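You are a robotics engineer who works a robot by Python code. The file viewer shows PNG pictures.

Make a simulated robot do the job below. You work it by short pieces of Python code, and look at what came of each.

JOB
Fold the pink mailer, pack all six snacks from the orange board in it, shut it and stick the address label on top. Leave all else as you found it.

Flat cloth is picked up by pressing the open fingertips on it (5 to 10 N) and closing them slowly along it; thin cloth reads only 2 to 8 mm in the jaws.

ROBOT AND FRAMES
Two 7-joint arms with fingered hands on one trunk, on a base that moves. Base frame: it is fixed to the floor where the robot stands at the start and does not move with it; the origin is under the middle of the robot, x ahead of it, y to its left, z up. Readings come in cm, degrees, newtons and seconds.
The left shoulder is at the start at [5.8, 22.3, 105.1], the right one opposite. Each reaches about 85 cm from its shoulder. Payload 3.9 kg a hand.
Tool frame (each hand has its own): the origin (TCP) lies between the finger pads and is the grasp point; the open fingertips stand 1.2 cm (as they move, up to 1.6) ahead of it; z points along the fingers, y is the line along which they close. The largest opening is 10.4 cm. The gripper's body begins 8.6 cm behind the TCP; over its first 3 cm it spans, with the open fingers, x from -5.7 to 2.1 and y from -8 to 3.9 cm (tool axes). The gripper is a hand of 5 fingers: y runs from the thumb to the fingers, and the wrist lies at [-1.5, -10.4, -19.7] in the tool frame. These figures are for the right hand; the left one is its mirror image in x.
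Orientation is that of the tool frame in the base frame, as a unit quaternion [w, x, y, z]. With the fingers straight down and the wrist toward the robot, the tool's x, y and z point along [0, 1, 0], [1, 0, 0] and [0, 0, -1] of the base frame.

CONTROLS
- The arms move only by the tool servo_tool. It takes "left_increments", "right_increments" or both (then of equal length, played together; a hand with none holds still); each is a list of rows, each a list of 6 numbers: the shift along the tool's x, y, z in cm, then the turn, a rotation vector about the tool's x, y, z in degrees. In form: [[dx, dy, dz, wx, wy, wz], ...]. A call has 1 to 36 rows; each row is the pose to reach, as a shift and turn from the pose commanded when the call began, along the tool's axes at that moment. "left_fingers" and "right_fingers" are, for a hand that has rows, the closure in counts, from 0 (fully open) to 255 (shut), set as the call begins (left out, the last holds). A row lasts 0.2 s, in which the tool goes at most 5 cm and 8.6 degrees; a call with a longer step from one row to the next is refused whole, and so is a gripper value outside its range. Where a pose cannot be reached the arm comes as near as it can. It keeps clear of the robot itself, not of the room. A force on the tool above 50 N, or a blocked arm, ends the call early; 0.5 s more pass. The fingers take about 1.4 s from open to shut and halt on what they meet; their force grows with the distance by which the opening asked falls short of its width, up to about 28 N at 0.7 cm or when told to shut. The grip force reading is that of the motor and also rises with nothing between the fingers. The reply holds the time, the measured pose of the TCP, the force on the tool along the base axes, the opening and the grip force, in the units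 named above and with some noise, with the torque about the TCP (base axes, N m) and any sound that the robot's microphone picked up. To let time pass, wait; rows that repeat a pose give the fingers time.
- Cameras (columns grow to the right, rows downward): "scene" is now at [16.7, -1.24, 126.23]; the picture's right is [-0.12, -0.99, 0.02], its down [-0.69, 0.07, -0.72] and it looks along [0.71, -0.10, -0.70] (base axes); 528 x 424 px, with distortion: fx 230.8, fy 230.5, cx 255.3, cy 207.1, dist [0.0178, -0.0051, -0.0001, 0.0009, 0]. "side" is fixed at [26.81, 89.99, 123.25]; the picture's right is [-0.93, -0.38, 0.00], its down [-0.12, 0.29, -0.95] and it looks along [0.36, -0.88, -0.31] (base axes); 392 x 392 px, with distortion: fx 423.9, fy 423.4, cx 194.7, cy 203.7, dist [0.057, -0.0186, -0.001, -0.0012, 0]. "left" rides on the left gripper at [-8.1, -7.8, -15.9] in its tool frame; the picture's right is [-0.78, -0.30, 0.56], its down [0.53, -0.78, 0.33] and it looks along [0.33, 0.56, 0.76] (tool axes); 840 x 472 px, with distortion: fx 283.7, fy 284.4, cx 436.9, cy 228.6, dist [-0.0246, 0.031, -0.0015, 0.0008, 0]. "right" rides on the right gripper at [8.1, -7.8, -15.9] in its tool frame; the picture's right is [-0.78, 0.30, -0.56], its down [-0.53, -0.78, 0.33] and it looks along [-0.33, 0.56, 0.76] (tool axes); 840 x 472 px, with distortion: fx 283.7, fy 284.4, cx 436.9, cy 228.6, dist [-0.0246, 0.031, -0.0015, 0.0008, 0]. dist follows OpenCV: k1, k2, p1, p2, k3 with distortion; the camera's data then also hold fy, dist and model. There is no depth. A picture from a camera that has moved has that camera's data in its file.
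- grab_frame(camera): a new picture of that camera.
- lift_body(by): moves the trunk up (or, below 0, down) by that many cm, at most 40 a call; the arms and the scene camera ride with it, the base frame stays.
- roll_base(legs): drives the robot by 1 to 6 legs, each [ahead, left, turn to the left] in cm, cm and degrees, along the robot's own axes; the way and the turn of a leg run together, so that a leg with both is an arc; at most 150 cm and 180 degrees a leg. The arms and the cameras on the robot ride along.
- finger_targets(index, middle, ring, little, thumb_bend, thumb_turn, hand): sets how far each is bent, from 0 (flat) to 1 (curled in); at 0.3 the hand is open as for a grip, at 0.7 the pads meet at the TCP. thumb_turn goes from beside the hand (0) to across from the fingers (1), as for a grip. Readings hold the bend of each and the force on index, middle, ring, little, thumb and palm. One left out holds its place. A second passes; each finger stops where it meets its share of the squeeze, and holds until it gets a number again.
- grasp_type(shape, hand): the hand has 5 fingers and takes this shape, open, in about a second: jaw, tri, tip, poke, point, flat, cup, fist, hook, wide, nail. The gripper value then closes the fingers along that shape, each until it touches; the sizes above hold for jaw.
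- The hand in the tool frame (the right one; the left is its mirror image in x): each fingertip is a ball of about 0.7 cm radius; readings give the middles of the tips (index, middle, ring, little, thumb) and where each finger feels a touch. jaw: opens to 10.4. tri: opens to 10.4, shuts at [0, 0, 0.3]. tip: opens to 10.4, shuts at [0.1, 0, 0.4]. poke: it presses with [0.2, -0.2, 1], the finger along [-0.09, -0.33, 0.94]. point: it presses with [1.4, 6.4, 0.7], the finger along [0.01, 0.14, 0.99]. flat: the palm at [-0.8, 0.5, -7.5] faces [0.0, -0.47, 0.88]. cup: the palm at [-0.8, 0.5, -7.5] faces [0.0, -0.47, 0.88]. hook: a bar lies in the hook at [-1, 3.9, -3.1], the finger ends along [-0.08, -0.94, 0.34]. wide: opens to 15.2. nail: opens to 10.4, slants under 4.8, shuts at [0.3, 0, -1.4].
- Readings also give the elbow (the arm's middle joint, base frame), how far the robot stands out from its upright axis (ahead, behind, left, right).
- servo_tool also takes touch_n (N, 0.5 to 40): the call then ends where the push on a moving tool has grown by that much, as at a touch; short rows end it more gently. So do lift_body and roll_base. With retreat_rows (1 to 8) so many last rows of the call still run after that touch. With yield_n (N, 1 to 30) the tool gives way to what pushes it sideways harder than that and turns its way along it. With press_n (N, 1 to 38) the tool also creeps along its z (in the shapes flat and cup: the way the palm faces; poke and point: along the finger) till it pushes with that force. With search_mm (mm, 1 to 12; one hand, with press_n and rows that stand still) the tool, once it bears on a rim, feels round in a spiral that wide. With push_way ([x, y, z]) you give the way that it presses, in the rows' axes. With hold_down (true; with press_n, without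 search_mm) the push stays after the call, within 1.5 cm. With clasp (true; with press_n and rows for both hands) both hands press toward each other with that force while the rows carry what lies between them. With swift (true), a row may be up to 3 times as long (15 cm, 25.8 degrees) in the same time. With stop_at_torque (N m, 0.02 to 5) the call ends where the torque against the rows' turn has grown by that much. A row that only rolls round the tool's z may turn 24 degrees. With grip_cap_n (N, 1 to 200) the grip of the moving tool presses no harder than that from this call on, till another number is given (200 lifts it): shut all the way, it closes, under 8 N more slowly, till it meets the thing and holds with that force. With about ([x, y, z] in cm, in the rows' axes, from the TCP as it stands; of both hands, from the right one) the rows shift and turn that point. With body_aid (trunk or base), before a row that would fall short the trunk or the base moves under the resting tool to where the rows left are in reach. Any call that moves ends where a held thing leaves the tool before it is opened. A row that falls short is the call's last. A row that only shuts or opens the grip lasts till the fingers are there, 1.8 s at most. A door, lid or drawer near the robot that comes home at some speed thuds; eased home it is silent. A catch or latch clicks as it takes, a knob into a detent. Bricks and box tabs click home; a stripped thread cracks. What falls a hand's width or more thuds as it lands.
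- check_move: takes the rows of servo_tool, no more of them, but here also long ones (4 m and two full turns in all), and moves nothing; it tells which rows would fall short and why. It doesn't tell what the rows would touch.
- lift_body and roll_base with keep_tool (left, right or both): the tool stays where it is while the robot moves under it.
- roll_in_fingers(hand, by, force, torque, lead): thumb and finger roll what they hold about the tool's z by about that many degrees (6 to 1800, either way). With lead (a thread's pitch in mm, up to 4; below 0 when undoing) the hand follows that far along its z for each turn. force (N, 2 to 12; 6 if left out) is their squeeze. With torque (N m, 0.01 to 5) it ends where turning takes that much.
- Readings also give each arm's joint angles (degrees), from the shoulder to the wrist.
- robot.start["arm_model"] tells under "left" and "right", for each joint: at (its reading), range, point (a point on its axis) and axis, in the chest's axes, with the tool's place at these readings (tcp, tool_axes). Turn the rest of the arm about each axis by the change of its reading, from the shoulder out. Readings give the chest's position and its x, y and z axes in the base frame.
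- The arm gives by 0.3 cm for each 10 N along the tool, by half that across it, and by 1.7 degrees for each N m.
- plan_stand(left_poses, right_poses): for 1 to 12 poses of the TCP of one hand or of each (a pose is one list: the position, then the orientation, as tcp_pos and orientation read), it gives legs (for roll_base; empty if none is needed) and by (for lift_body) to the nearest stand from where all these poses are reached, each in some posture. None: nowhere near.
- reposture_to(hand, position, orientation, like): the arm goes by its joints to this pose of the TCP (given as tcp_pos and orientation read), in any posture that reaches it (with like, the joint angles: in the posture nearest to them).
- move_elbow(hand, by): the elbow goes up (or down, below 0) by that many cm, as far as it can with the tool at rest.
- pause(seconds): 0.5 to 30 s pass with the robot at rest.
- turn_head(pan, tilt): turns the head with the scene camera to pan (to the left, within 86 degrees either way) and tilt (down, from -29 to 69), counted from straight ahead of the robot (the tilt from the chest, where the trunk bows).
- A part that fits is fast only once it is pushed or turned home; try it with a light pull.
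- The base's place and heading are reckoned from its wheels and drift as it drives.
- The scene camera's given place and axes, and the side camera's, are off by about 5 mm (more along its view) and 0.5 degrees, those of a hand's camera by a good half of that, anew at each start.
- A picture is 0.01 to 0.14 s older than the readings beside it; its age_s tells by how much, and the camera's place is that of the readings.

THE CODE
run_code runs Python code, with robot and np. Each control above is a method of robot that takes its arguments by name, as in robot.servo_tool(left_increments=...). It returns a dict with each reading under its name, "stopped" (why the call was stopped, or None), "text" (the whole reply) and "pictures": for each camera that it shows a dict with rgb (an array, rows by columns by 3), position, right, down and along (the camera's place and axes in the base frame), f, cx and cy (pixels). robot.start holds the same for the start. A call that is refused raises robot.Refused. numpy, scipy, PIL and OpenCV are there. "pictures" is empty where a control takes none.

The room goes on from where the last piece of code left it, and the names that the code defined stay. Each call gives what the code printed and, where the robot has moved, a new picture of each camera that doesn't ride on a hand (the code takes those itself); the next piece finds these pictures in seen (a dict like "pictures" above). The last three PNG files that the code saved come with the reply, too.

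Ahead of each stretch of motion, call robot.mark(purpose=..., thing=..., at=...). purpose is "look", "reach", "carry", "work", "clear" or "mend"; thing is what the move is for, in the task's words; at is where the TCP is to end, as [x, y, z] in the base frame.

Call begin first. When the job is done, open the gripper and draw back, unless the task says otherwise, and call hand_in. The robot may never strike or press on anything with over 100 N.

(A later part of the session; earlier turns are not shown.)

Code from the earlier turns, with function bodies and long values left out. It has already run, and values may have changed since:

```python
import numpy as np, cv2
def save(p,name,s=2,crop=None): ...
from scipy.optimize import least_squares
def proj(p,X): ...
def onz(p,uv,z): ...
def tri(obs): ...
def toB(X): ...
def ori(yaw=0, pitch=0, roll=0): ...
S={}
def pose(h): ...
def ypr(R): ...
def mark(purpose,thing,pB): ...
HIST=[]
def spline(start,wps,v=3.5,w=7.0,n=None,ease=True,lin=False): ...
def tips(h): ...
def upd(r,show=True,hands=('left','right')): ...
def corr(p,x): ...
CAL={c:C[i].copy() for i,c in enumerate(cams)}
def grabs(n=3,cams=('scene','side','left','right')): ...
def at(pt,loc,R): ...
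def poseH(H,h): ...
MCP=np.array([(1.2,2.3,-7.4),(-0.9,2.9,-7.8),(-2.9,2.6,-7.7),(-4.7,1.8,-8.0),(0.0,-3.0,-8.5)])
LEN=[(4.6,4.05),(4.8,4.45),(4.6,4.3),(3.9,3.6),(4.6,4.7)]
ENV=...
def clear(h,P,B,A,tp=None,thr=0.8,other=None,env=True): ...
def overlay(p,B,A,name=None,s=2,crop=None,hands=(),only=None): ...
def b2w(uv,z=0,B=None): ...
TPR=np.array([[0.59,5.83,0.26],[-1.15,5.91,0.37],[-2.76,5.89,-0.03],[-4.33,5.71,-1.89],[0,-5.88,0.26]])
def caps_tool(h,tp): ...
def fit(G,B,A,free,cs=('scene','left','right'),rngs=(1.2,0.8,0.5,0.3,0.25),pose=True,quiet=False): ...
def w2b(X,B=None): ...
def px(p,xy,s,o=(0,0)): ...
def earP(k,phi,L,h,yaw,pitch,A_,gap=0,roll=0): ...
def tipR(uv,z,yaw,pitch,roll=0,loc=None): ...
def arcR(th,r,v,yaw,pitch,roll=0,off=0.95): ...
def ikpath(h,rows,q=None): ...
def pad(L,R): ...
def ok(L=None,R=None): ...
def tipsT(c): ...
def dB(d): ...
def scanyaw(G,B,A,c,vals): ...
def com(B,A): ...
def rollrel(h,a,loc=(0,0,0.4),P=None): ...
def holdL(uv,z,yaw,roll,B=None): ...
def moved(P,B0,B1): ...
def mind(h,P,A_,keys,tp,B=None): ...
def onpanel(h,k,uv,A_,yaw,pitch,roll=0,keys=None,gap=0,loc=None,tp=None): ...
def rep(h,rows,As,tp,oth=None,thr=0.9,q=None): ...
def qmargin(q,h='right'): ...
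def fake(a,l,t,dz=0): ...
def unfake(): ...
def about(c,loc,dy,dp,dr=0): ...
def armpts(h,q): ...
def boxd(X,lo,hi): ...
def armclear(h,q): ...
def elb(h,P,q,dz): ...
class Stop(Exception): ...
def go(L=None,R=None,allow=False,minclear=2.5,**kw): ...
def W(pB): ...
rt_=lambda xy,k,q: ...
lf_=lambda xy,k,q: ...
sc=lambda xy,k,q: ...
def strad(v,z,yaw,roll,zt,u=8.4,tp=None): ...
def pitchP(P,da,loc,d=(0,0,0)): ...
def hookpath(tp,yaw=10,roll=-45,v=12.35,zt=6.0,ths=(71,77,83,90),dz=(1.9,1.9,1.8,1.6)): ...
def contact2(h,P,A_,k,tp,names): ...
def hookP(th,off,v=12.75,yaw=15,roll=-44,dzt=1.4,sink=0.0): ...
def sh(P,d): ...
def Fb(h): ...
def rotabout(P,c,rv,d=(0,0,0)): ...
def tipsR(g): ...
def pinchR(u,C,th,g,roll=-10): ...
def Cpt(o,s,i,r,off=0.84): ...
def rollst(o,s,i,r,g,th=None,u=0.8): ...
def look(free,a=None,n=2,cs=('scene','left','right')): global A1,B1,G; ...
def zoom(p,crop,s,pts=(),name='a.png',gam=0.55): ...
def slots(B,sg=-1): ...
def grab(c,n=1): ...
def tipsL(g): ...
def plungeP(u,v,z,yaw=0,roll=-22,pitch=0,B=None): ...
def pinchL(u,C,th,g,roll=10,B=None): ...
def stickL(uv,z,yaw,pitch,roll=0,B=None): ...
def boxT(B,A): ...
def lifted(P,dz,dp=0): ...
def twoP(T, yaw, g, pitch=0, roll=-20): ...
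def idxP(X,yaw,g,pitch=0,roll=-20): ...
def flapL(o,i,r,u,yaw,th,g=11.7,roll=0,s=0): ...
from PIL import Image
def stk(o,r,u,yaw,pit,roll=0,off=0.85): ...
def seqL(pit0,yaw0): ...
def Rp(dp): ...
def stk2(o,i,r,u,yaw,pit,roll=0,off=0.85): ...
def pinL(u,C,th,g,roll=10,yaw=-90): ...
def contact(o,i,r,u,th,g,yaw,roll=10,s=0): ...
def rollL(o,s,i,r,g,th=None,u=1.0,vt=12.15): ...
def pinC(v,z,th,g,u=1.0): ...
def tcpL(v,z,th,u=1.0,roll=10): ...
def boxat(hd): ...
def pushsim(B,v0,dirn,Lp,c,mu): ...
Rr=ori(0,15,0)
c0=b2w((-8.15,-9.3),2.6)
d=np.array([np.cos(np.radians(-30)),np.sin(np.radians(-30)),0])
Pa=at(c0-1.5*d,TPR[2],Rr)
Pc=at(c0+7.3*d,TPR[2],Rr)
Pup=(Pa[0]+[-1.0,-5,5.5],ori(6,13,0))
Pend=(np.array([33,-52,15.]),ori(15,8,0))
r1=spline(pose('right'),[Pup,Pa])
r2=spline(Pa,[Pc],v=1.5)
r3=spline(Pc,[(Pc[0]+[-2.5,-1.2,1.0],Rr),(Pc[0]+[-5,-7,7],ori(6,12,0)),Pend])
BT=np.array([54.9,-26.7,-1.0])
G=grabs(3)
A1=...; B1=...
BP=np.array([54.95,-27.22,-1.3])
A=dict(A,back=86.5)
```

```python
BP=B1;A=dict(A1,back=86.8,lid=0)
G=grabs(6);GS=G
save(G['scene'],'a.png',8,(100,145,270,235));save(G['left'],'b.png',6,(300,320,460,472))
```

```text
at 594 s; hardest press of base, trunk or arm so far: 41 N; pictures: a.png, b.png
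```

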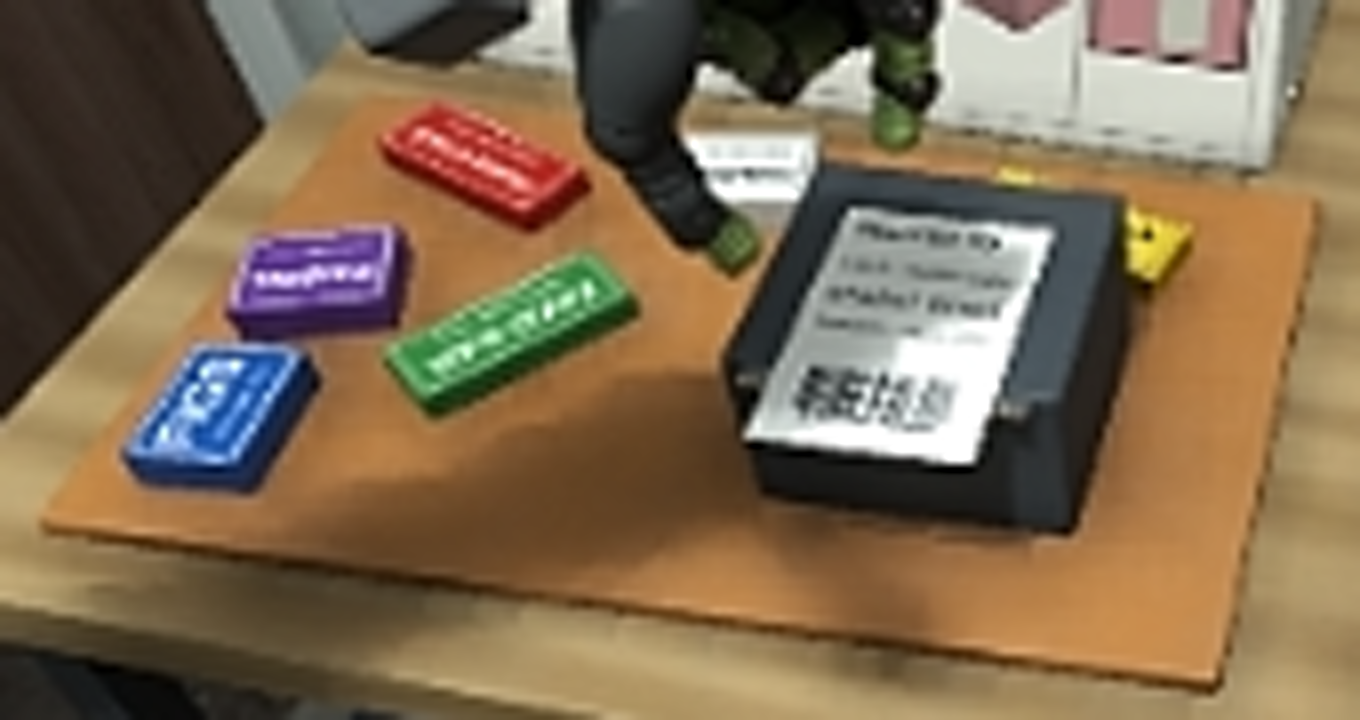

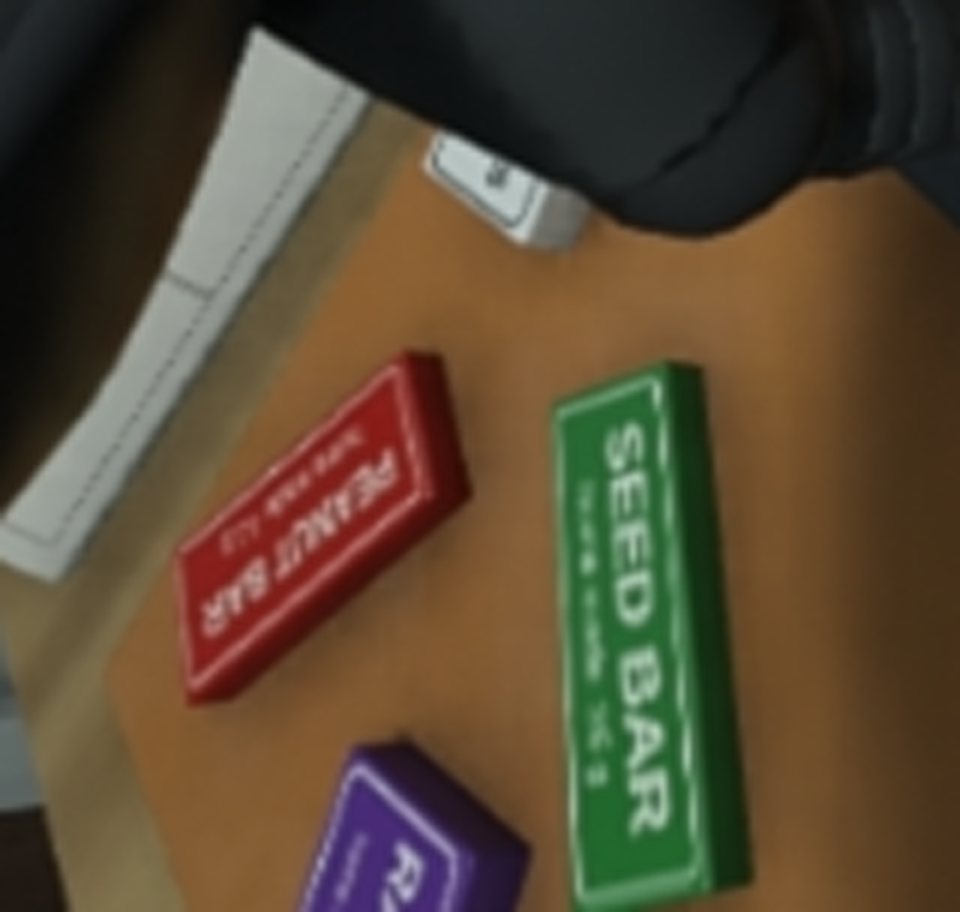

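```python
sd={'figs':([(707,614),(912,617),(914,712),(700,706)],[(702,755),(911,762)]),
'raisins':([(465,594),(611,578),(642,697),(483,716)],[(486,762),(642,743)]),
'seed':([(512,474),(592,436),(770,533),(692,578)],[(513,506),(692,607),(769,566)]),
'peanut':([(355,500),(438,526),(250,674),(162,642)],[(164,673),(252,706),(437,558)]),
'cashews':([(329,350),(454,347),(445,433),(311,435)],[(313,472),(444,467)]),
'sesame':([(502,193),(570,200),(472,281),(401,270)],[(401,297),(472,307)])}
sc={'figs':([(190,343),(303,345),(237,462),(120,455)],[(134,488),(254,493),(322,378)]),
'raisins':([(252,233),(395,222),(381,301),(226,312)],[(243,340),(397,327),(411,251)]),
'seed':([(590,249),(630,292),(427,399),(380,354)],[(436,419),(640,313)]),
'peanut':([(430,101),(580,166),(521,208),(375,140)],[(530,231),(592,186)]),
'cashews':([(818,135)],[]),'sesame':([(1003,168),(1195,222),(1152,265)],[])}
lf_={'seed':([(552,400),(667,361),(708,893)],[(702,366),(752,882)]),
'peanut':([(405,350),(432,503),(188,703),(172,550)],[(438,352),(471,494)]),
'raisins':([(354,747),(474,858)],[(404,738),(530,850)]),'cashews':([(422,168),(530,246)],[(572,246)])}
NM=list(sd)
def cub(s,z0):
    cu,cv,ps,L_,W2,H=s;a=np.radians(ps);e=np.array([np.cos(a),np.sin(a)]);n=np.array([-e[1],e[0]])
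    c=np.array([[cu,cv]+i*L_/2*e+j*W2/2*n for i,j in((1,1),(1,-1),(-1,-1),(-1,1))])
    return np.c_[c,[z0+H]*4],np.c_[c,[z0]*4]
OB=[]
for cam,D,s,o in (('side',sd,5,(50,200)),('scene',sc,8,(100,145)),('left',lf_,6,(300,320))):
    for k,(t,b) in D.items():
        for lv,pts in ((0,t),(1,b)):
            for xy in pts: OB.append((cam,k,lv,px(None,xy,s,o)[1]))
SN={}
for k in NM:
    X=onz(GS['side'],[px(None,xy,5,(50,200))[1] for xy in sd[k][0]],2.1)[:,:2]
    (c,wh,an)=cv2.minAreaRect(X.astype(np.float32))
    if wh[0]<wh[1]: wh=wh[::-1];an+=90
    SN[k]=[c[0],c[1],an,wh[0],wh[1],1.6]
x=np.r_[np.concatenate([SN[k] for k in NM]),0.5,np.zeros(6)]
def res(x):
    cams=dict(GS);cams['side']=corr(GS['side_raw'],x[-6:]);out=[]
    for cam,k,lv,uv in OB:
        i=NM.index(k);P=proj(cams[cam],cub(x[6*i:6*i+6],x[36])[lv]);d=P-uv;out+=list(d[np.argmin(np.linalg.norm(d,axis=1))]/(0.8 if cam=='left' else 0.5))
    return np.r_[out,x[-6:-3]/0.7,x[-3:]/1.2]
s_=least_squares(res,x,loss='soft_l1');x=s_.x
SN={k:x[6*i:6*i+6].copy() for i,k in enumerate(NM)};ZB=x[36]
for k in NM: print(k,SN[k].round(2))
print(ZB,x[-6:],np.sqrt((s_.fun**2).mean()),np.abs(s_.fun).max());CAL['side']=x[-6:].copy()
cs=corr(GS['side_raw'],CAL['side'])
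for a,b in (((48,785),(360,98)),((988,848),(40,519)),((432,175),(1322,202)),((983,198),(1222,680))): print(tri([px(cs,a,5,(50,200)),px(GS['scene'],b,8,(100,145))]))
print('label',[tri([px(cs,a,5,(50,200)),px(GS['scene'],b,8,(100,145))]) for a,b in (((643,166),(848,207)),((668,93),(1056,230)),((945,103),(975,464)),((940,178),(742,438)))])
```

```text
figs [51.43 28.1   7.08  5.69  4.31  1.54]
raisins [ 58.63  28.39 110.72   5.67   4.24   1.48]
seed [ 57.85  20.1  143.63   8.45   3.32   1.11]
peanut [66.69 25.88 70.14  8.53  3.24  1.06]
cashews [ 67.91  14.68 103.83   6.16   4.41   1.39]
sesame [68.22  0.47 77.81  8.68  3.18  1.1 ]
2.537123384804898 [-0.3  -0.3  -0.09  0.81 -1.14  3.8 ] 0.7388476643958471 3.1637064182852064
(array([70.84, 34.01,  2.19]), [0.2, 0.1])
(array([46.27, 32.54,  2.23]), [0.3, 0.1])
(array([73.36, -8.73,  2.08]), [0.6, 0.4])
(array([ 48.43, -10.05,   2.23]), [0.1, 0.0])
label [(array([60.51,  6.29,  9.52]), [0.5, 0.3]), (array([60.96, -1.3 ,  9.59]), [0.0, 0.0]), (array([49.8 , -1.89,  9.62]), [0.0, 0.0]), (array([49.45,  5.74,  9.46]), [0.2, 0.1])]
at 594 s; hardest press of base, trunk or arm so far: 41 N; pictures: none, as the robot has not moved
```

```python
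for a,b in (((552,400),(590,249)),((667,361),(630,292)),((708,893),(427,399)),((405,350),(580,166)),((432,503),(521,208)),((188,703),(375,140)),((172,550),(430,101)),((354,747),(395,222))):
    oa=px(GS['left'],a,6,(300,320));ob=px(GS['scene'],b,8,(100,145))
    print(tri([oa,ob]),onz(oa[0],[oa[1]],1.7)[0].round(1),onz(ob[0],[ob[1]],1.7)[0].round(1))
print(GS['left']['position'],GS['scene']['position'],GS['side']['position'])
for c in ('scene','left','right'): fit(GS,BP,A,['back'],cs=(c,))
# board corners in the left picture and in the scene picture
for a,b in (((922,374),(1222,680)),((686,299),(1322,202))):
    oa=px(GS['left'],a,1.5);ob=px(GS['scene'],b,8,(100,145));print('board',tri([oa,ob]),onz(oa[0],[oa[1]],0.45)[0].round(1),onz(ob[0],[ob[1]],0.45)[0].round(1))
for a,b in (((682,369),(1056,230)),((806,428),(975,464)),((746,541),(742,438))):
    oa=px(GS['left'],a,1.5);ob=px(GS['scene'],b,8,(100,145));print('label',tri([oa,ob]))
overlay(GS['scene'],BP,A,'a.png',s=5,crop=(250,100,430,270))
```

```text
(array([62.39, 18.88,  3.53]), [1.0, 0.4]) [63.8 20.   1.7] [64.3 20.2  1.7]
(array([60.35, 16.25,  3.59]), [1.1, 0.4]) [61.6 17.3  1.7] [62.2 17.5  1.7]
(array([53.67, 21.36,  3.42]), [2.3, 0.7]) [54.5 22.7  1.7] [55.  22.5  1.7]
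(array([65.54, 20.38,  4.91]), [0.9, 0.3]) [68.5 22.6  1.7] [69.1 22.9  1.7]
(array([61.67, 20.77,  5.92]), [1.7, 0.6]) [65.1 23.9  1.7] [66.  24.1  1.7]
(array([64.8 , 28.61,  5.42]), [0.5, 0.2]) [68.3 32.2  1.7] [68.8 32.4  1.7]
(array([69.53, 29.29,  3.72]), [0.9, 0.3]) [71.6 31.   1.7] [71.8 31.4  1.7]
(array([60.21, 25.11,  5.66]), [0.5, 0.2]) [63.3 28.4  1.7] [64.1 28.8  1.7]
[38.51  1.32 33.47] [ 14.15 -18.34  52.87] [45.58 82.09 39.05]
fit [ 55.14 -27.66  -1.49] {'back': 86.6} [('scene', 356, 356, 0.98)] med 0.15
fit [ 55.04 -27.4   -1.19] {'back': 87.4} [('left', 296, 305, 0.84)] med 0.14
fit [ 55.08 -27.53  -1.29] {'back': 87.2} [('right', 317, 319, 0.96)] med 0.31
board (array([49.23, -9.6 ,  0.53]), [3.5, 1.3]) [49.  -9.4  0.5] [49.7 -9.8  0.5]
board (array([74.8 , -8.43,  0.42]), [1.1, 0.6]) [74.5 -8.4  0.5] [75.  -8.4  0.5]
label (array([62.56, -0.61,  7.82]), [1.8, 0.8])
label (array([50.74, -1.27,  8.21]), [2.3, 0.8])
label (array([50.03,  6.31,  8.56]), [1.6, 0.5])
at 594 s; hardest press of base, trunk or arm so far: 41 N; pictures: a.png
```

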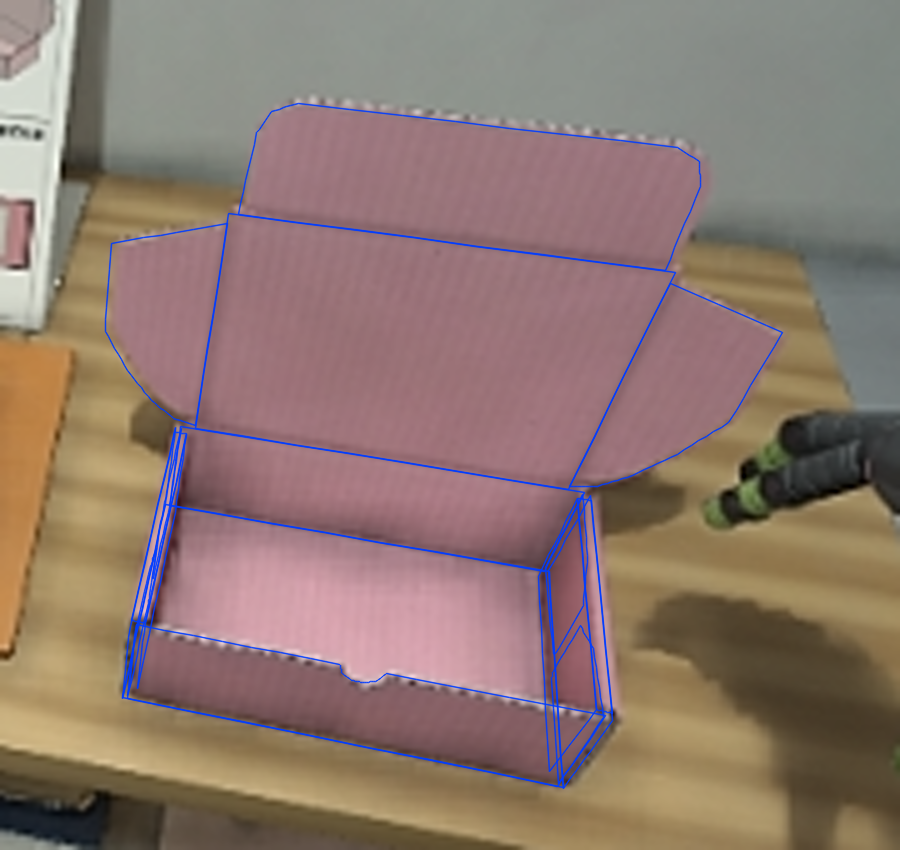

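```python
ZB=0.45
x=np.r_[np.concatenate([SN[k]+[1.8,1.8,0,0,0,0] for k in NM]),np.zeros(6),np.zeros(6)]
def res(x):
    cams=dict(GS);cams['side']=corr(GS['side_raw'],x[-6:]);cams['scene']=corr(GS['scene'],x[-12:-6]);out=[]
    for cam,k,lv,uv in OB:
        i=NM.index(k);P=proj(cams[cam],cub(x[6*i:6*i+6],ZB)[lv]);d=P-uv;out+=list(d[np.argmin(np.linalg.norm(d,axis=1))]/(0.8 if cam=='left' else 0.5))
    return np.r_[out,x[-6:-3]/0.7,x[-3:]/1.5,x[-12:-9]/0.3,x[-9:-6]/0.3]
s_=least_squares(res,x,loss='soft_l1');x=s_.x
SN={k:x[6*i:6*i+6].copy() for i,k in enumerate(NM)}
for k in NM: print(k,SN[k].round(2))
print(x[-12:],np.sqrt((s_.fun**2).mean()),np.abs(s_.fun).max());CAL['side']=x[-6:].copy();cs=corr(GS['side_raw'],CAL['side']);sc2=corr(GS['scene'],x[-12:-6])
for a,b in (((48,785),(360,98)),((988,848),(40,519)),((432,175),(1322,202)),((983,198),(1222,680))): print(tri([px(cs,a,5,(50,200)),px(sc2,b,8,(100,145))]))
print('label',[tri([px(cs,a,5,(50,200)),px(sc2,b,8,(100,145))]) for a,b in (((643,166),(848,207)),((668,93),(1056,230)),((945,103),(975,464)),((940,178),(742,438)))])
print('disp top',[tri([px(cs,a,5,(50,200)),px(sc2,b,8,(100,145))]) for a,b in (((566,186),(822,163)),((618,80),(1127,198)),((858,203),(724,353)))])
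print('disp foot',onz(cs,[px(None,a,5,(50,200))[1] for a in ((572,355),(847,366))],ZB),onz(sc2,[px(None,a,8,(100,145))[1] for a in ((762,495),(1075,535))],ZB))
print('poster foot',onz(sc2,[px(None,a,8,(100,145))[1] for a in ((1275,172),(830,115),(375,52))],0),onz(GS['left'],[px(None,(52,582),6,(300,320))[1],px(None,(663,319),1.5)[1]],0))
print('poster top',tri([px(cs,(50,126),1),px(sc2,(646,164),2.4)]))
```

```text
figs [52.41 29.86  7.06  5.98  4.49  1.65]
raisins [ 59.99  30.15 110.67   5.92   4.47   1.58]
seed [ 59.16  21.41 143.48   8.94   3.51   1.15]
peanut [68.49 27.5  70.03  8.97  3.43  1.13]
cashews [ 69.74  15.76 103.53   6.29   4.63   1.46]
sesame [69.94  1.1  77.37  9.    3.32  1.18]
[ 0.22  0.01 -0.11 -0.04  0.21 -0.23  0.   -0.34 -0.18 -0.59 -0.03 -0.11] 0.5827329582357533 1.894420908293526
(array([72.78, 36.06,  0.04]), [1.1, 0.4])
(array([47.02, 34.51,  0.17]), [0.7, 0.3])
(array([75.24, -8.44, -0.05]), [1.0, 0.7])
(array([49.21, -9.77,  0.18]), [0.2, 0.1])
label [(array([61.84,  7.15,  7.79]), [0.2, 0.1]), (array([62.29, -0.73,  7.86]), [0.3, 0.2]), (array([50.63, -1.33,  7.92]), [0.0, 0.0]), (array([50.28,  6.58,  7.77]), [0.1, 0.1])]
disp top [(array([64.39,  9.15,  7.55]), [0.2, 0.1]), (array([64.88, -2.71,  7.58]), [0.3, 0.2]), (array([53.48,  8.7 ,  7.66]), [1.7, 1.2])]
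disp foot [[64.32  9.26  0.45]
 [53.56  8.46  0.45]] [[53.61  8.79  0.45]
 [54.21 -3.14  0.45]]
poster foot [[76.37 -6.05  0.  ]
 [76.02 14.56  0.  ]
 [75.92 37.11  0.  ]] [[76.85 36.75  0.  ]
 [76.48 -5.17  0.  ]]
poster top (array([92.67, -5.55, 25.79]), [0.5, 0.4])
at 594 s; hardest press of base, trunk or arm so far: 41 N; pictures: none, as the robot has not moved
```

```python
mark('reach','snacks',pose('left')[0])
upd(robot.grasp_type(shape='tri',hand='left'));print(S['left_fingertips'],S['left_bend'],MCP,LEN)
def boxpts(c,ang,L_,W2,z0,z1,st=0.4):
    a=np.radians(ang);e=np.array([np.cos(a),np.sin(a),0]);n=np.array([-e[1],e[0],0]);g=lambda l:np.linspace(-l/2,l/2,max(2,int(l/st)+1));zz=np.linspace(z0,z1,max(2,int((z1-z0)/st)+1));P=[]
    for i in g(L_):
        for j in g(W2): P.append((i,j,z1))
        for z in zz: P+=[(i,W2/2,z),(i,-W2/2,z)]
    for j in g(W2):
        for z in zz: P+=[(L_/2,j,z),(-L_/2,j,z)]
    P=np.array(P);return P[:,:1]*e+P[:,1:2]*n+np.c_[np.full(len(P),c[0]),np.full(len(P),c[1]),P[:,2]]
ENV0=dict(ENV)
ENV['disp']=boxpts((59.2,3.0),2.5,11.0,12.0,0.4,7.7);ENV['label']=boxpts((56.25,2.9),2.7,11.7,7.9,7.8,7.9)
ENV['poster']=np.array([(76.3+t*16.3/25.8,v,t) for t in np.arange(0,26,0.5) for v in np.arange(-5.8,37.2,0.5)])
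ENV.pop('board')
for k in NM: ENV[k]=boxpts(SN[k][:2],SN[k][2],SN[k][3],SN[k][4],ZB,ZB+SN[k][5])
```

```text
t 595.4 stopped: None
   hardest press of base, trunk or arm so far : 41 N
   stops so far : 1
  left B [51.33  2.42 19.08] ypr [-32.78   8.24  -0.01] F [ 0.23 -0.36 -0.1 ] gap 10.08 ff [0.0, 0.0, 0.1, 0.1, 0.0, 0.1] q [ 128.   66. -121.  118.   86.  -42.   23.]
  right B [ 47.73 -43.31  14.97] ypr [27.22  8.   -0.3 ] F [-0.64  0.35  0.  ] gap 9.63 ff [0.0, 0.1, 0.1, 0.0, 0.0, 0.0] q [102.  76. -97. 128.  69. -50.  34.]
[[-0.84, 5.61, 0.42], [0.94, 5.38, 0.4], [2.53, -0.71, -5.45], [3.68, -0.82, -6.16], [0.03, -5.89, 0.19]] [0.32, 0.34, 0.95, 0.96, 0.3, 0.97] [[ 1.2  2.3 -7.4]
 [-0.9  2.9 -7.8]
 [-2.9  2.6 -7.7]
 [-4.7  1.8 -8. ]
 [ 0.  -3.  -8.5]] [(4.6, 4.05), (4.8, 4.45), (4.6, 4.3), (3.9, 3.6), (4.6, 4.7)]
at 596 s; hardest press of base, trunk or arm so far: 41 N; pictures: scene, side
```

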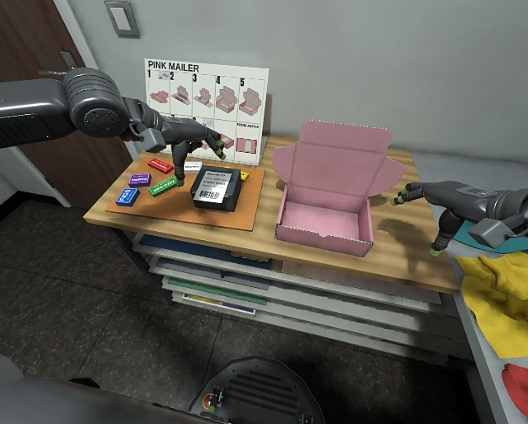

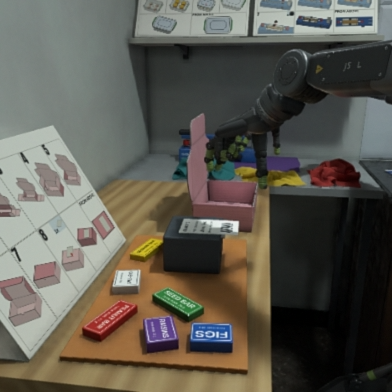

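```python
def triL(g):
    z=0.2+0.28*np.sin(np.pi*np.clip((11.7-g)/10.3,0,1)*0.7)
    return np.array([[-0.85,g/2,z+0.05],[0.9,g/2,z+0.05],[2.53,-0.71,-5.45],[3.68,-0.82,-6.16],[0,-g/2,z-0.1]])
def wrap(a): return (a+90)%180-90
def gpose(k,mode='w',pitch=0,dz=0,sl=0,dy=0):
    cu,cv,ps,L_,W2,H=SN[k];yw=wrap(ps-90) if mode=='w' else wrap(ps);R=ori(yw,pitch,0)
    return (np.array([cu,cv,ZB+1.3+dz])+sl*R[:,0]+dy*ori(yw)[:,1],R),(W2 if mode=='w' else L_)
def clr(P,g,skip=(),thr=1.2):
    d=clear('left',P,BP,A,tp=triL(g),thr=thr+0);return {k:v for k,v in d.items() if k.split(':')[0] not in ('table',)+tuple(skip)}
for k in NM:
    for m in ('w','l'):
        P,w=gpose(k,m)
        if w>8: continue
        q=ikpath('left',spline(pose('left'),[(P[0]+[0,0,10],P[1]),P]))[-1]
        print(k,m,round(ypr(P[1])[0]),clr(P,w+3.4,[k]),np.round(q[0]),round(q[1],1),armclear('left',q[0]),round(np.linalg.norm(q[3][5]-q[3][1]),1))
for (u,v,w) in ((-0.6,-3.9,3.4),(-0.6,4.0,4.5),(-0.6,3.5,6.0)):
    P=(b2w((u,v),1.4),ori(BP[2],0,0));q=ikpath('left',spline(pose('left'),[(P[0]+[0,0,10],P[1]),P]))[-1]
    print(u,v,clr(P,w+2.8,['base'],2.0),np.round(q[0]),round(q[1],1),armclear('left',q[0]))
```

```text
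figs w -83 {} [  84.   57.  -98.   39.  135.  -86. -108.] 0.0 (16.1, 'bench') 60.7
figs l 7 {'raisins:middle2': -0.71, 'raisins:index2': -0.19} [ 100.   80. -117.   94.   70.  -37.   33.] 0.0 (16.2, 'bench') 46.1
raisins w 21 {'figs:thumb2': -0.22} [  96.   66. -114.   79.   66.  -41.   50.] 0.0 (16.1, 'bench') 51.2
raisins l -69 {} [  73.   40.  -32.   17.   79.  -93. -100.] 1.4 (14.8, 'poster') 62.9
seed w 53 {} [  95.   54. -112.   89.   53.  -72.  100.] 0.0 (8.0, 'disp') 47.9
peanut w -20 {'raisins:thumb2': 1.18} [ 84.  45. -95.  33. 122. -48. -44.] 0.0 (12.0, 'poster') 61.6
cashews w 14 {} [  95.   42. -114.   65.   71.  -42.   52.] 0.0 (8.3, 'disp') 55.2
cashews l -76 {} [ 80.  28. -69.  17. 110. -82. -93.] 3.6 (6.7, 'poster') 62.9
sesame w -13 {'disp:thumb1': -0.68, 'disp:thumb2': -0.13} [  95.   32. -114.   67.   80.  -36.   33.] 0.0 (7.4, 'disp') 54.7
-0.6 -3.9 {'front:thumb1': 0.57} [  95.   -5. -112.   81.   56.  -68.   98.] 0.0 (15.8, 'bench')
-0.6 4.0 {'front:thumb1': 0.3} [  97.    8. -114.   94.   52.  -67.   99.] 0.0 (15.3, 'disp')
-0.6 3.5 {'front:thumb1': -0.02} [  97.    8. -114.   93.   52.  -67.   99.] 0.0 (15.5, 'disp')
at 596 s; hardest press of base, trunk or arm so far: 41 N; pictures: none, as the robot has not moved
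```

```python
print([(i,HIST[i]['S'].get('time'),np.round(HIST[i]['S']['left_fingertips'][4],1).tolist()) for i in range(len(HIST)-24,len(HIST))])
def prof(Hh,h,cam,s=22,x0=0.0):
    p,R=poseH(Hh,h) if poseH.__code__.co_varnames[0]!='h' else poseH(h,Hh)
    ys=np.arange(-12,9,1/s);zs=np.arange(-14,3,1/s);Y,Z=np.meshgrid(ys,zs)
    X=p+np.c_[np.full(Y.size,x0),Y.ravel(),Z.ravel()]@R.T;uv=proj(Hh[cam],X).astype(np.float32)
    im=cv2.remap(Hh[cam]['rgb'],uv[:,0].reshape(Y.shape),uv[:,1].reshape(Y.shape),cv2.INTER_CUBIC)
    im=(np.clip(im/np.percentile(im,99),0,1)**0.6*255).astype(np.uint8)
    for y in range(-12,9,2): cv2.line(im,(int((y+12)*s),0),(int((y+12)*s),im.shape[0]),(0,90,255) if y else (255,0,0),1)
    for z in range(-14,3,2): cv2.line(im,(0,int((z+14)*s)),(im.shape[1],int((z+14)*s)),(0,90,255) if z else (255,0,0),1)
    for n,a,b,r in caps_tool(h,Hh['S'][h+'_fingertips']):
        if n.startswith('thumb'):
            for X in (a,b): cv2.circle(im,(int((X[1]+12)*s),int((X[2]+14)*s)),int(r*s),(255,255,0),1)
    print(cam,(R.T@(Hh[cam]['position']-p)).round(0));return im
ii=[i for i in range(len(HIST)-24,len(HIST)) if -3.6<HIST[i]['S']['left_fingertips'][4][1]<-2.5]
Image.fromarray(np.vstack([np.hstack([prof(HIST[i],'left',c) for c in ('scene','side','right')]) for i in (ii[0],ii[-1])])).save('a.png')
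```

```text
[(104, 511.0, [-0.1, -5.9, 0.2]), (105, 521.5, [-1.6, 3.4, -3.1]), (106, 523.6, [-1.6, 3.4, -3.1]), (107, 525.6, [-1.6, 3.4, -3.1]), (108, 528.1, [-1.6, 3.4, -3.1]), (109, 530.6, [-1.6, 3.4, -3.1]), (110, 534.4, [-1.6, 3.4, -3.1]), (111, 539.3, [0.0, -3.3, 0.3]), (112, 539.3, [0.0, -3.3, 0.3]), (113, 540.5, [-0.0, -3.0, 0.4]), (114, 541.5, [-0.0, -2.7, 0.3]), (115, 542.4, [-0.1, -2.1, 0.2]), (116, 543.9, [-0.2, -1.4, 0.2]), (117, 545.0, [-0.1, -1.2, 0.2]), (118, 547.0, [-0.1, -0.8, 0.2]), (119, 549.8, [-0.1, -1.1, 0.2]), (120, 552.0, [-0.1, -1.1, 0.2]), (121, 554.0, [0.1, -1.0, 0.2]), (122, 555.4, [-0.6, -0.9, 0.2]), (123, 557.5, [-0.3, -0.9, 0.2]), (124, 561.0, [-0.0, -3.0, 0.3]), (125, 566.7, [-0.0, -3.0, 0.3]), (126, 576.5, [-0.0, -3.0, 0.3]), (127, 576.5, [-0.0, -3.0, 0.3])]
scene [-36.  17. -50.]
side [ 16. -83. -77.]
right [-12.  22.   2.]
scene [-38. -15. -36.]
side [ 64. -45. -27.]
code226:8: RuntimeWarning: invalid value encountered in divide
  im=(np.clip(im/np.percentile(im,99),0,1)**0.6*255).astype(np.uint8)
code226:8: RuntimeWarning: invalid value encountered in cast
  im=(np.clip(im/np.percentile(im,99),0,1)**0.6*255).astype(np.uint8)
right [-45.  11.  -9.]
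at 596 s; hardest press of base, trunk or arm so far: 41 N; pictures: a.png
```

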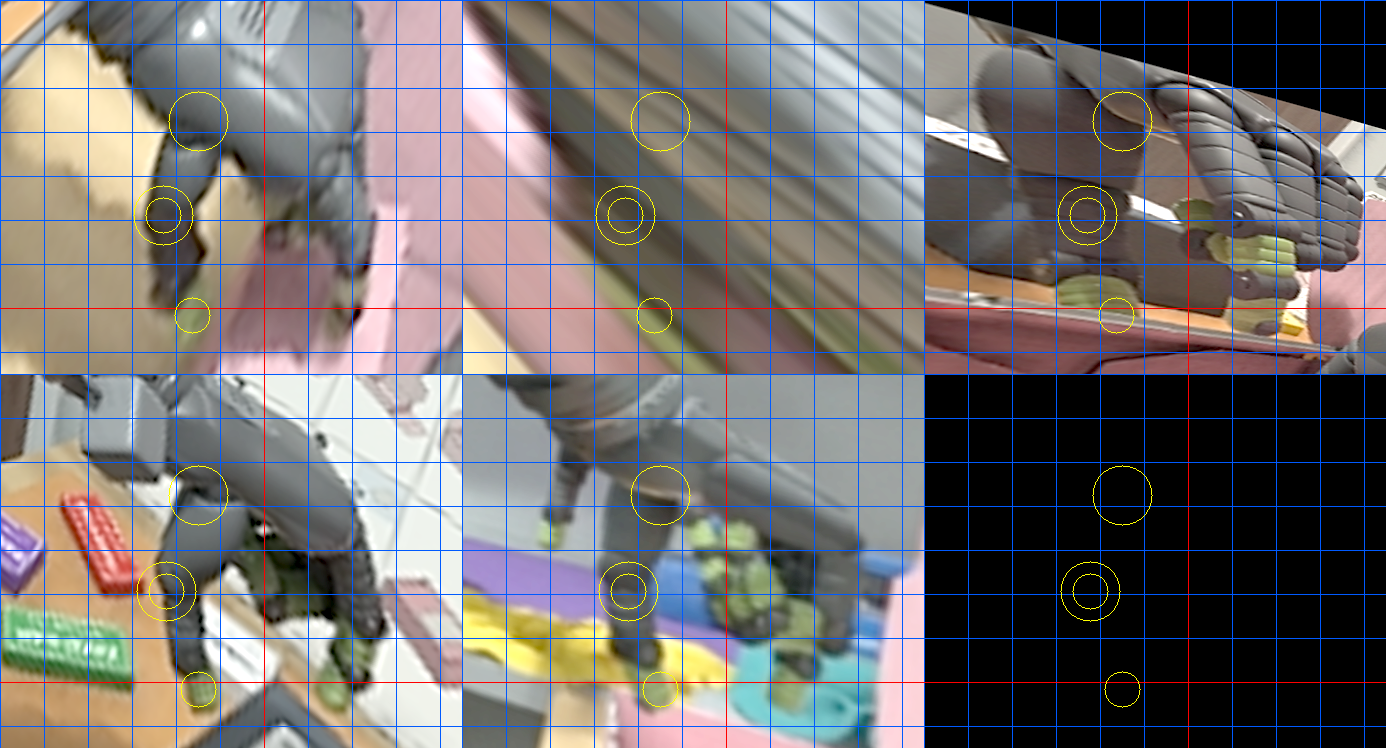

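```python
cOf=lambda g:int(round((11.9-g)*24.5))
P,w=gpose('peanut',pitch=1.5)
rows=spline(pose('left'),[(P[0]+[-3.5,-5,11],ori(-24,4,0)),(P[0]+[0,0,5.0],P[1])],v=4)
print([clr(x,8,thr=2) for x in rows])
mark('reach','peanut bar',P[0])
go(L=rows,lf=cOf(w+3.4))
G=grabs(3)
def drawS(p,name,s=1.5,crop=None,keys=None,SN_=None):
    im=p['rgb'];cr=crop or (0,0,im.shape[1],im.shape[0]);im=im[cr[1]:cr[3],cr[0]:cr[2]].astype(float);im=(np.clip(im/np.percentile(im,99.5),0,1)**0.7*255).astype(np.uint8)
    im=cv2.resize(im,None,fx=s,fy=s,interpolation=cv2.INTER_CUBIC);f=lambda X:np.round((proj(p,X)-cr[:2]+.5)*s-.5).astype(np.int32)
    for k,v in (SN_ or SN).items():
        if keys and k not in keys: continue
        t,b=cub(v[:6],ZB if len(v)<7 else v[6])
        if ((t-p['position'])@p['along']).min()<2: continue
        cv2.polylines(im,[f(t)],True,(0,255,255),1,cv2.LINE_AA)
        for x in f(b): cv2.circle(im,tuple(map(int,x)),2,(0,255,255),-1)
    Image.fromarray(im).save(name)
drawS(G['left'],'a.png',2.2,(260,60,840,472));print(S['left_fingertips'])
```

```text
[{}, {}, {}, {}, {}, {}, {}, {}, {}, {}]
t 599.7 stopped: None
   hardest press of base, trunk or arm so far : 41 N
   stops so far : 1
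  left B [68.38 27.59  6.62] ypr [-19.99   1.47  -0.07] F [ 0.69 -0.56  0.5 ] gap 5.18 ff [0.0, 0.0, 0.0, 0.0, 0.0, 0.0] q [  93.   49. -107.   41.  128.  -47.  -41.]
  right B [ 47.81 -43.28  14.94] ypr [27.22  8.   -0.3 ] F [ 0.86 -0.29 -0.7 ] gap 9.63 ff [0.0, 0.0, 0.1, 0.0, 0.1, 0.0] q [102.  76. -98. 128.  69. -50.  34.]
  elbow left [29.61 25.71 31.51] (12.7, 'poster')
[[-0.91, 3.45, 0.4], [0.89, 3.31, 0.45], [2.53, -0.71, -5.45], [3.59, -0.79, -6.27], [0.02, -3.44, 0.3]]
at 606 s; hardest press of base, trunk or arm so far: 41 N; pictures: scene, side, a.png
```

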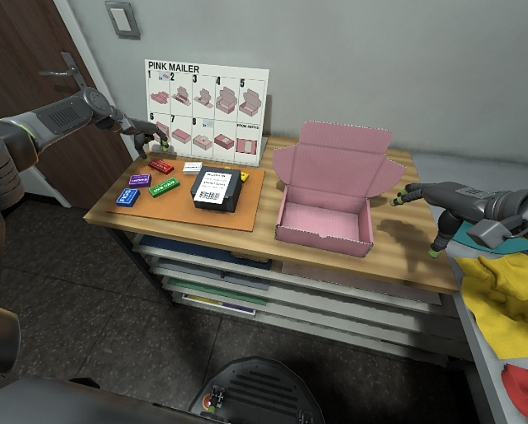

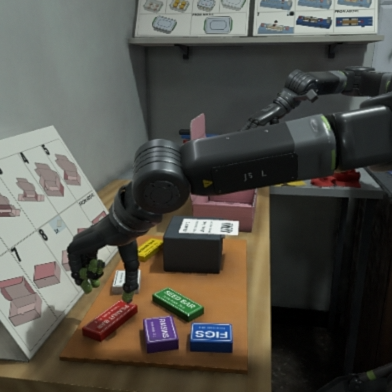

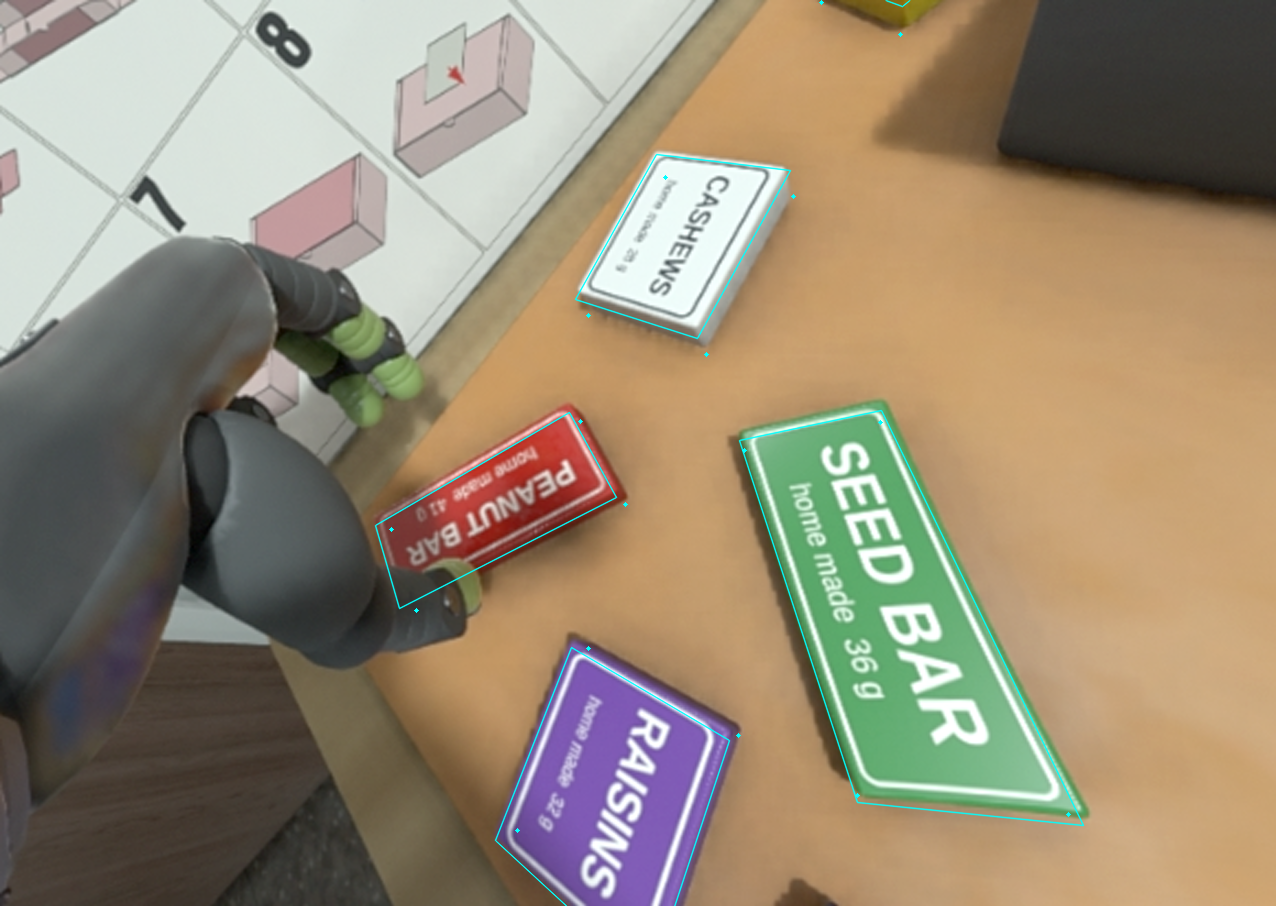

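```python
for k in NM: SN[k][1]-=0.2
P,w=gpose('peanut',pitch=1.5,dz=-0.25)
rows=spline(pose('left'),[(P[0]+[0,0,0.6],P[1])],v=2.0)+[(P[0]+[0,0,0.25],P[1]),P]
go(L=rows)
print(tips('left')[[0,1,4]])
G=grabs(2,cams=('left',));drawS(G['left'],'a.png',2.2,(260,60,840,472))
```

```text
t 609.7 stopped: None
   left_touch : [None, None, None, None, [-0.38, -3.89, 1.06]]
   hardest press of base, trunk or arm so far : 41 N
   stops so far : 1
  left B [68.65 27.27  1.89] ypr [-19.99   1.47  -0.07] F [0.16 0.27 5.7 ] gap 5.22 ff [0.1, 0.0, 0.0, 0.1, 6.0, 0.1] q [  86.   46. -103.   36.  129.  -45.  -45.]
  right B [ 47.74 -43.32  14.97] ypr [27.22  8.   -0.3 ] F [0.07 0.8  0.2 ] gap 9.63 ff [0.1, 0.1, 0.1, 0.1, 0.0, 0.0] q [102.  76. -98. 128.  69. -50.  34.]
  elbow left [30.29 24.95 28.78] (12.5, 'poster')
[[71.59 25.23  1.58]
 [72.08 26.97  1.52]
 [65.32 28.46  1.52]]
at 611 s; hardest press of base, trunk or arm so far: 41 N; pictures: scene, side, a.png
```

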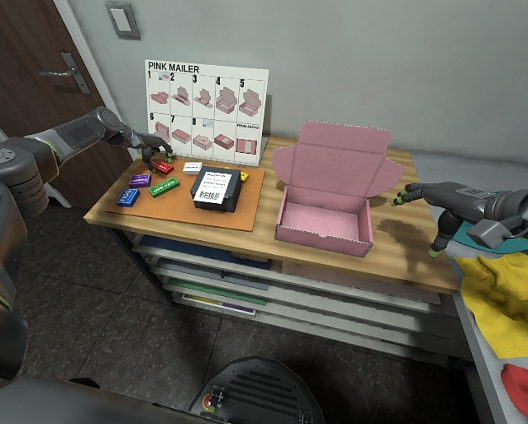

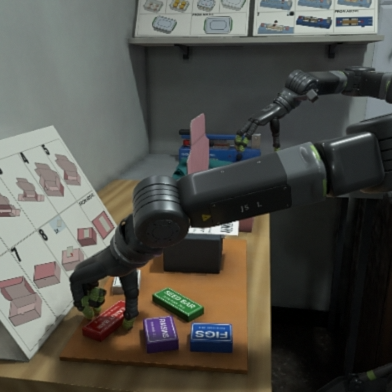

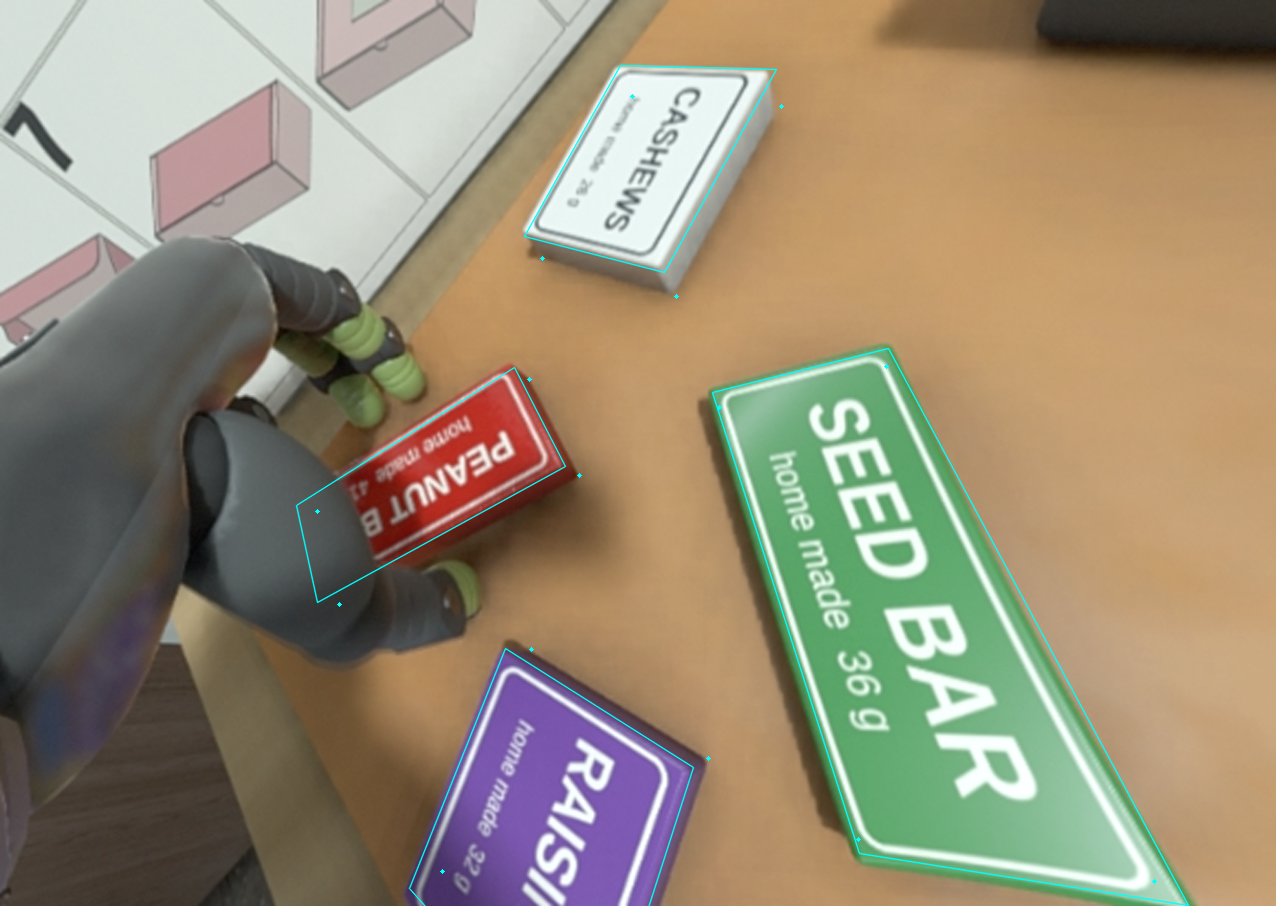

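```python
ZB=0.7
p,R=pose('left')
go(L=[(p+[0,0,0.33],R)],lf=255,grip_cap_n=10)
print(S['left_fingertips'],S['left_touch'],tips('left')[[0,1,4]])
G=grabs(2,cams=('left',));drawS(G['left'],'a.png',3,(330,150,620,400))
```

```text
t 613.9 stopped: None
   left_touch : [None, None, None, None, [-0.39, -3.43, 1.25]]
   hardest press of base, trunk or arm so far : 41 N
   stops so far : 1
  left B [68.6  27.27  1.94] ypr [-19.99   1.22  -0.  ] F [-1.21  0.06  0.1 ] gap 4.29 ff [0.0, 0.1, 0.0, 0.1, 0.6, 0.1] q [  88.   46. -108.   37.  133.  -44.  -46.]
  right B [ 47.77 -43.29  14.95] ypr [27.22  8.   -0.3 ] F [0.32 0.54 0.  ] gap 9.63 ff [0.0, 0.0, 0.1, 0.0, 0.1, 0.0] q [102.  76. -97. 128.  69. -50.  34.]
  elbow left [30.46 25.16 28.66] (12.5, 'poster')
[[-0.8, 2.58, 0.39], [0.89, 2.59, 0.36], [2.53, -0.71, -5.45], [3.59, -0.79, -6.27], [0.02, -3.13, 0.3]] [None, None, None, None, [-0.39, -3.43, 1.25]] [[70.76 25.63  1.6 ]
 [71.35 27.22  1.64]
 [65.67 28.36  1.57]]
at 615 s; hardest press of base, trunk or arm so far: 41 N; pictures: scene, side, a.png
```

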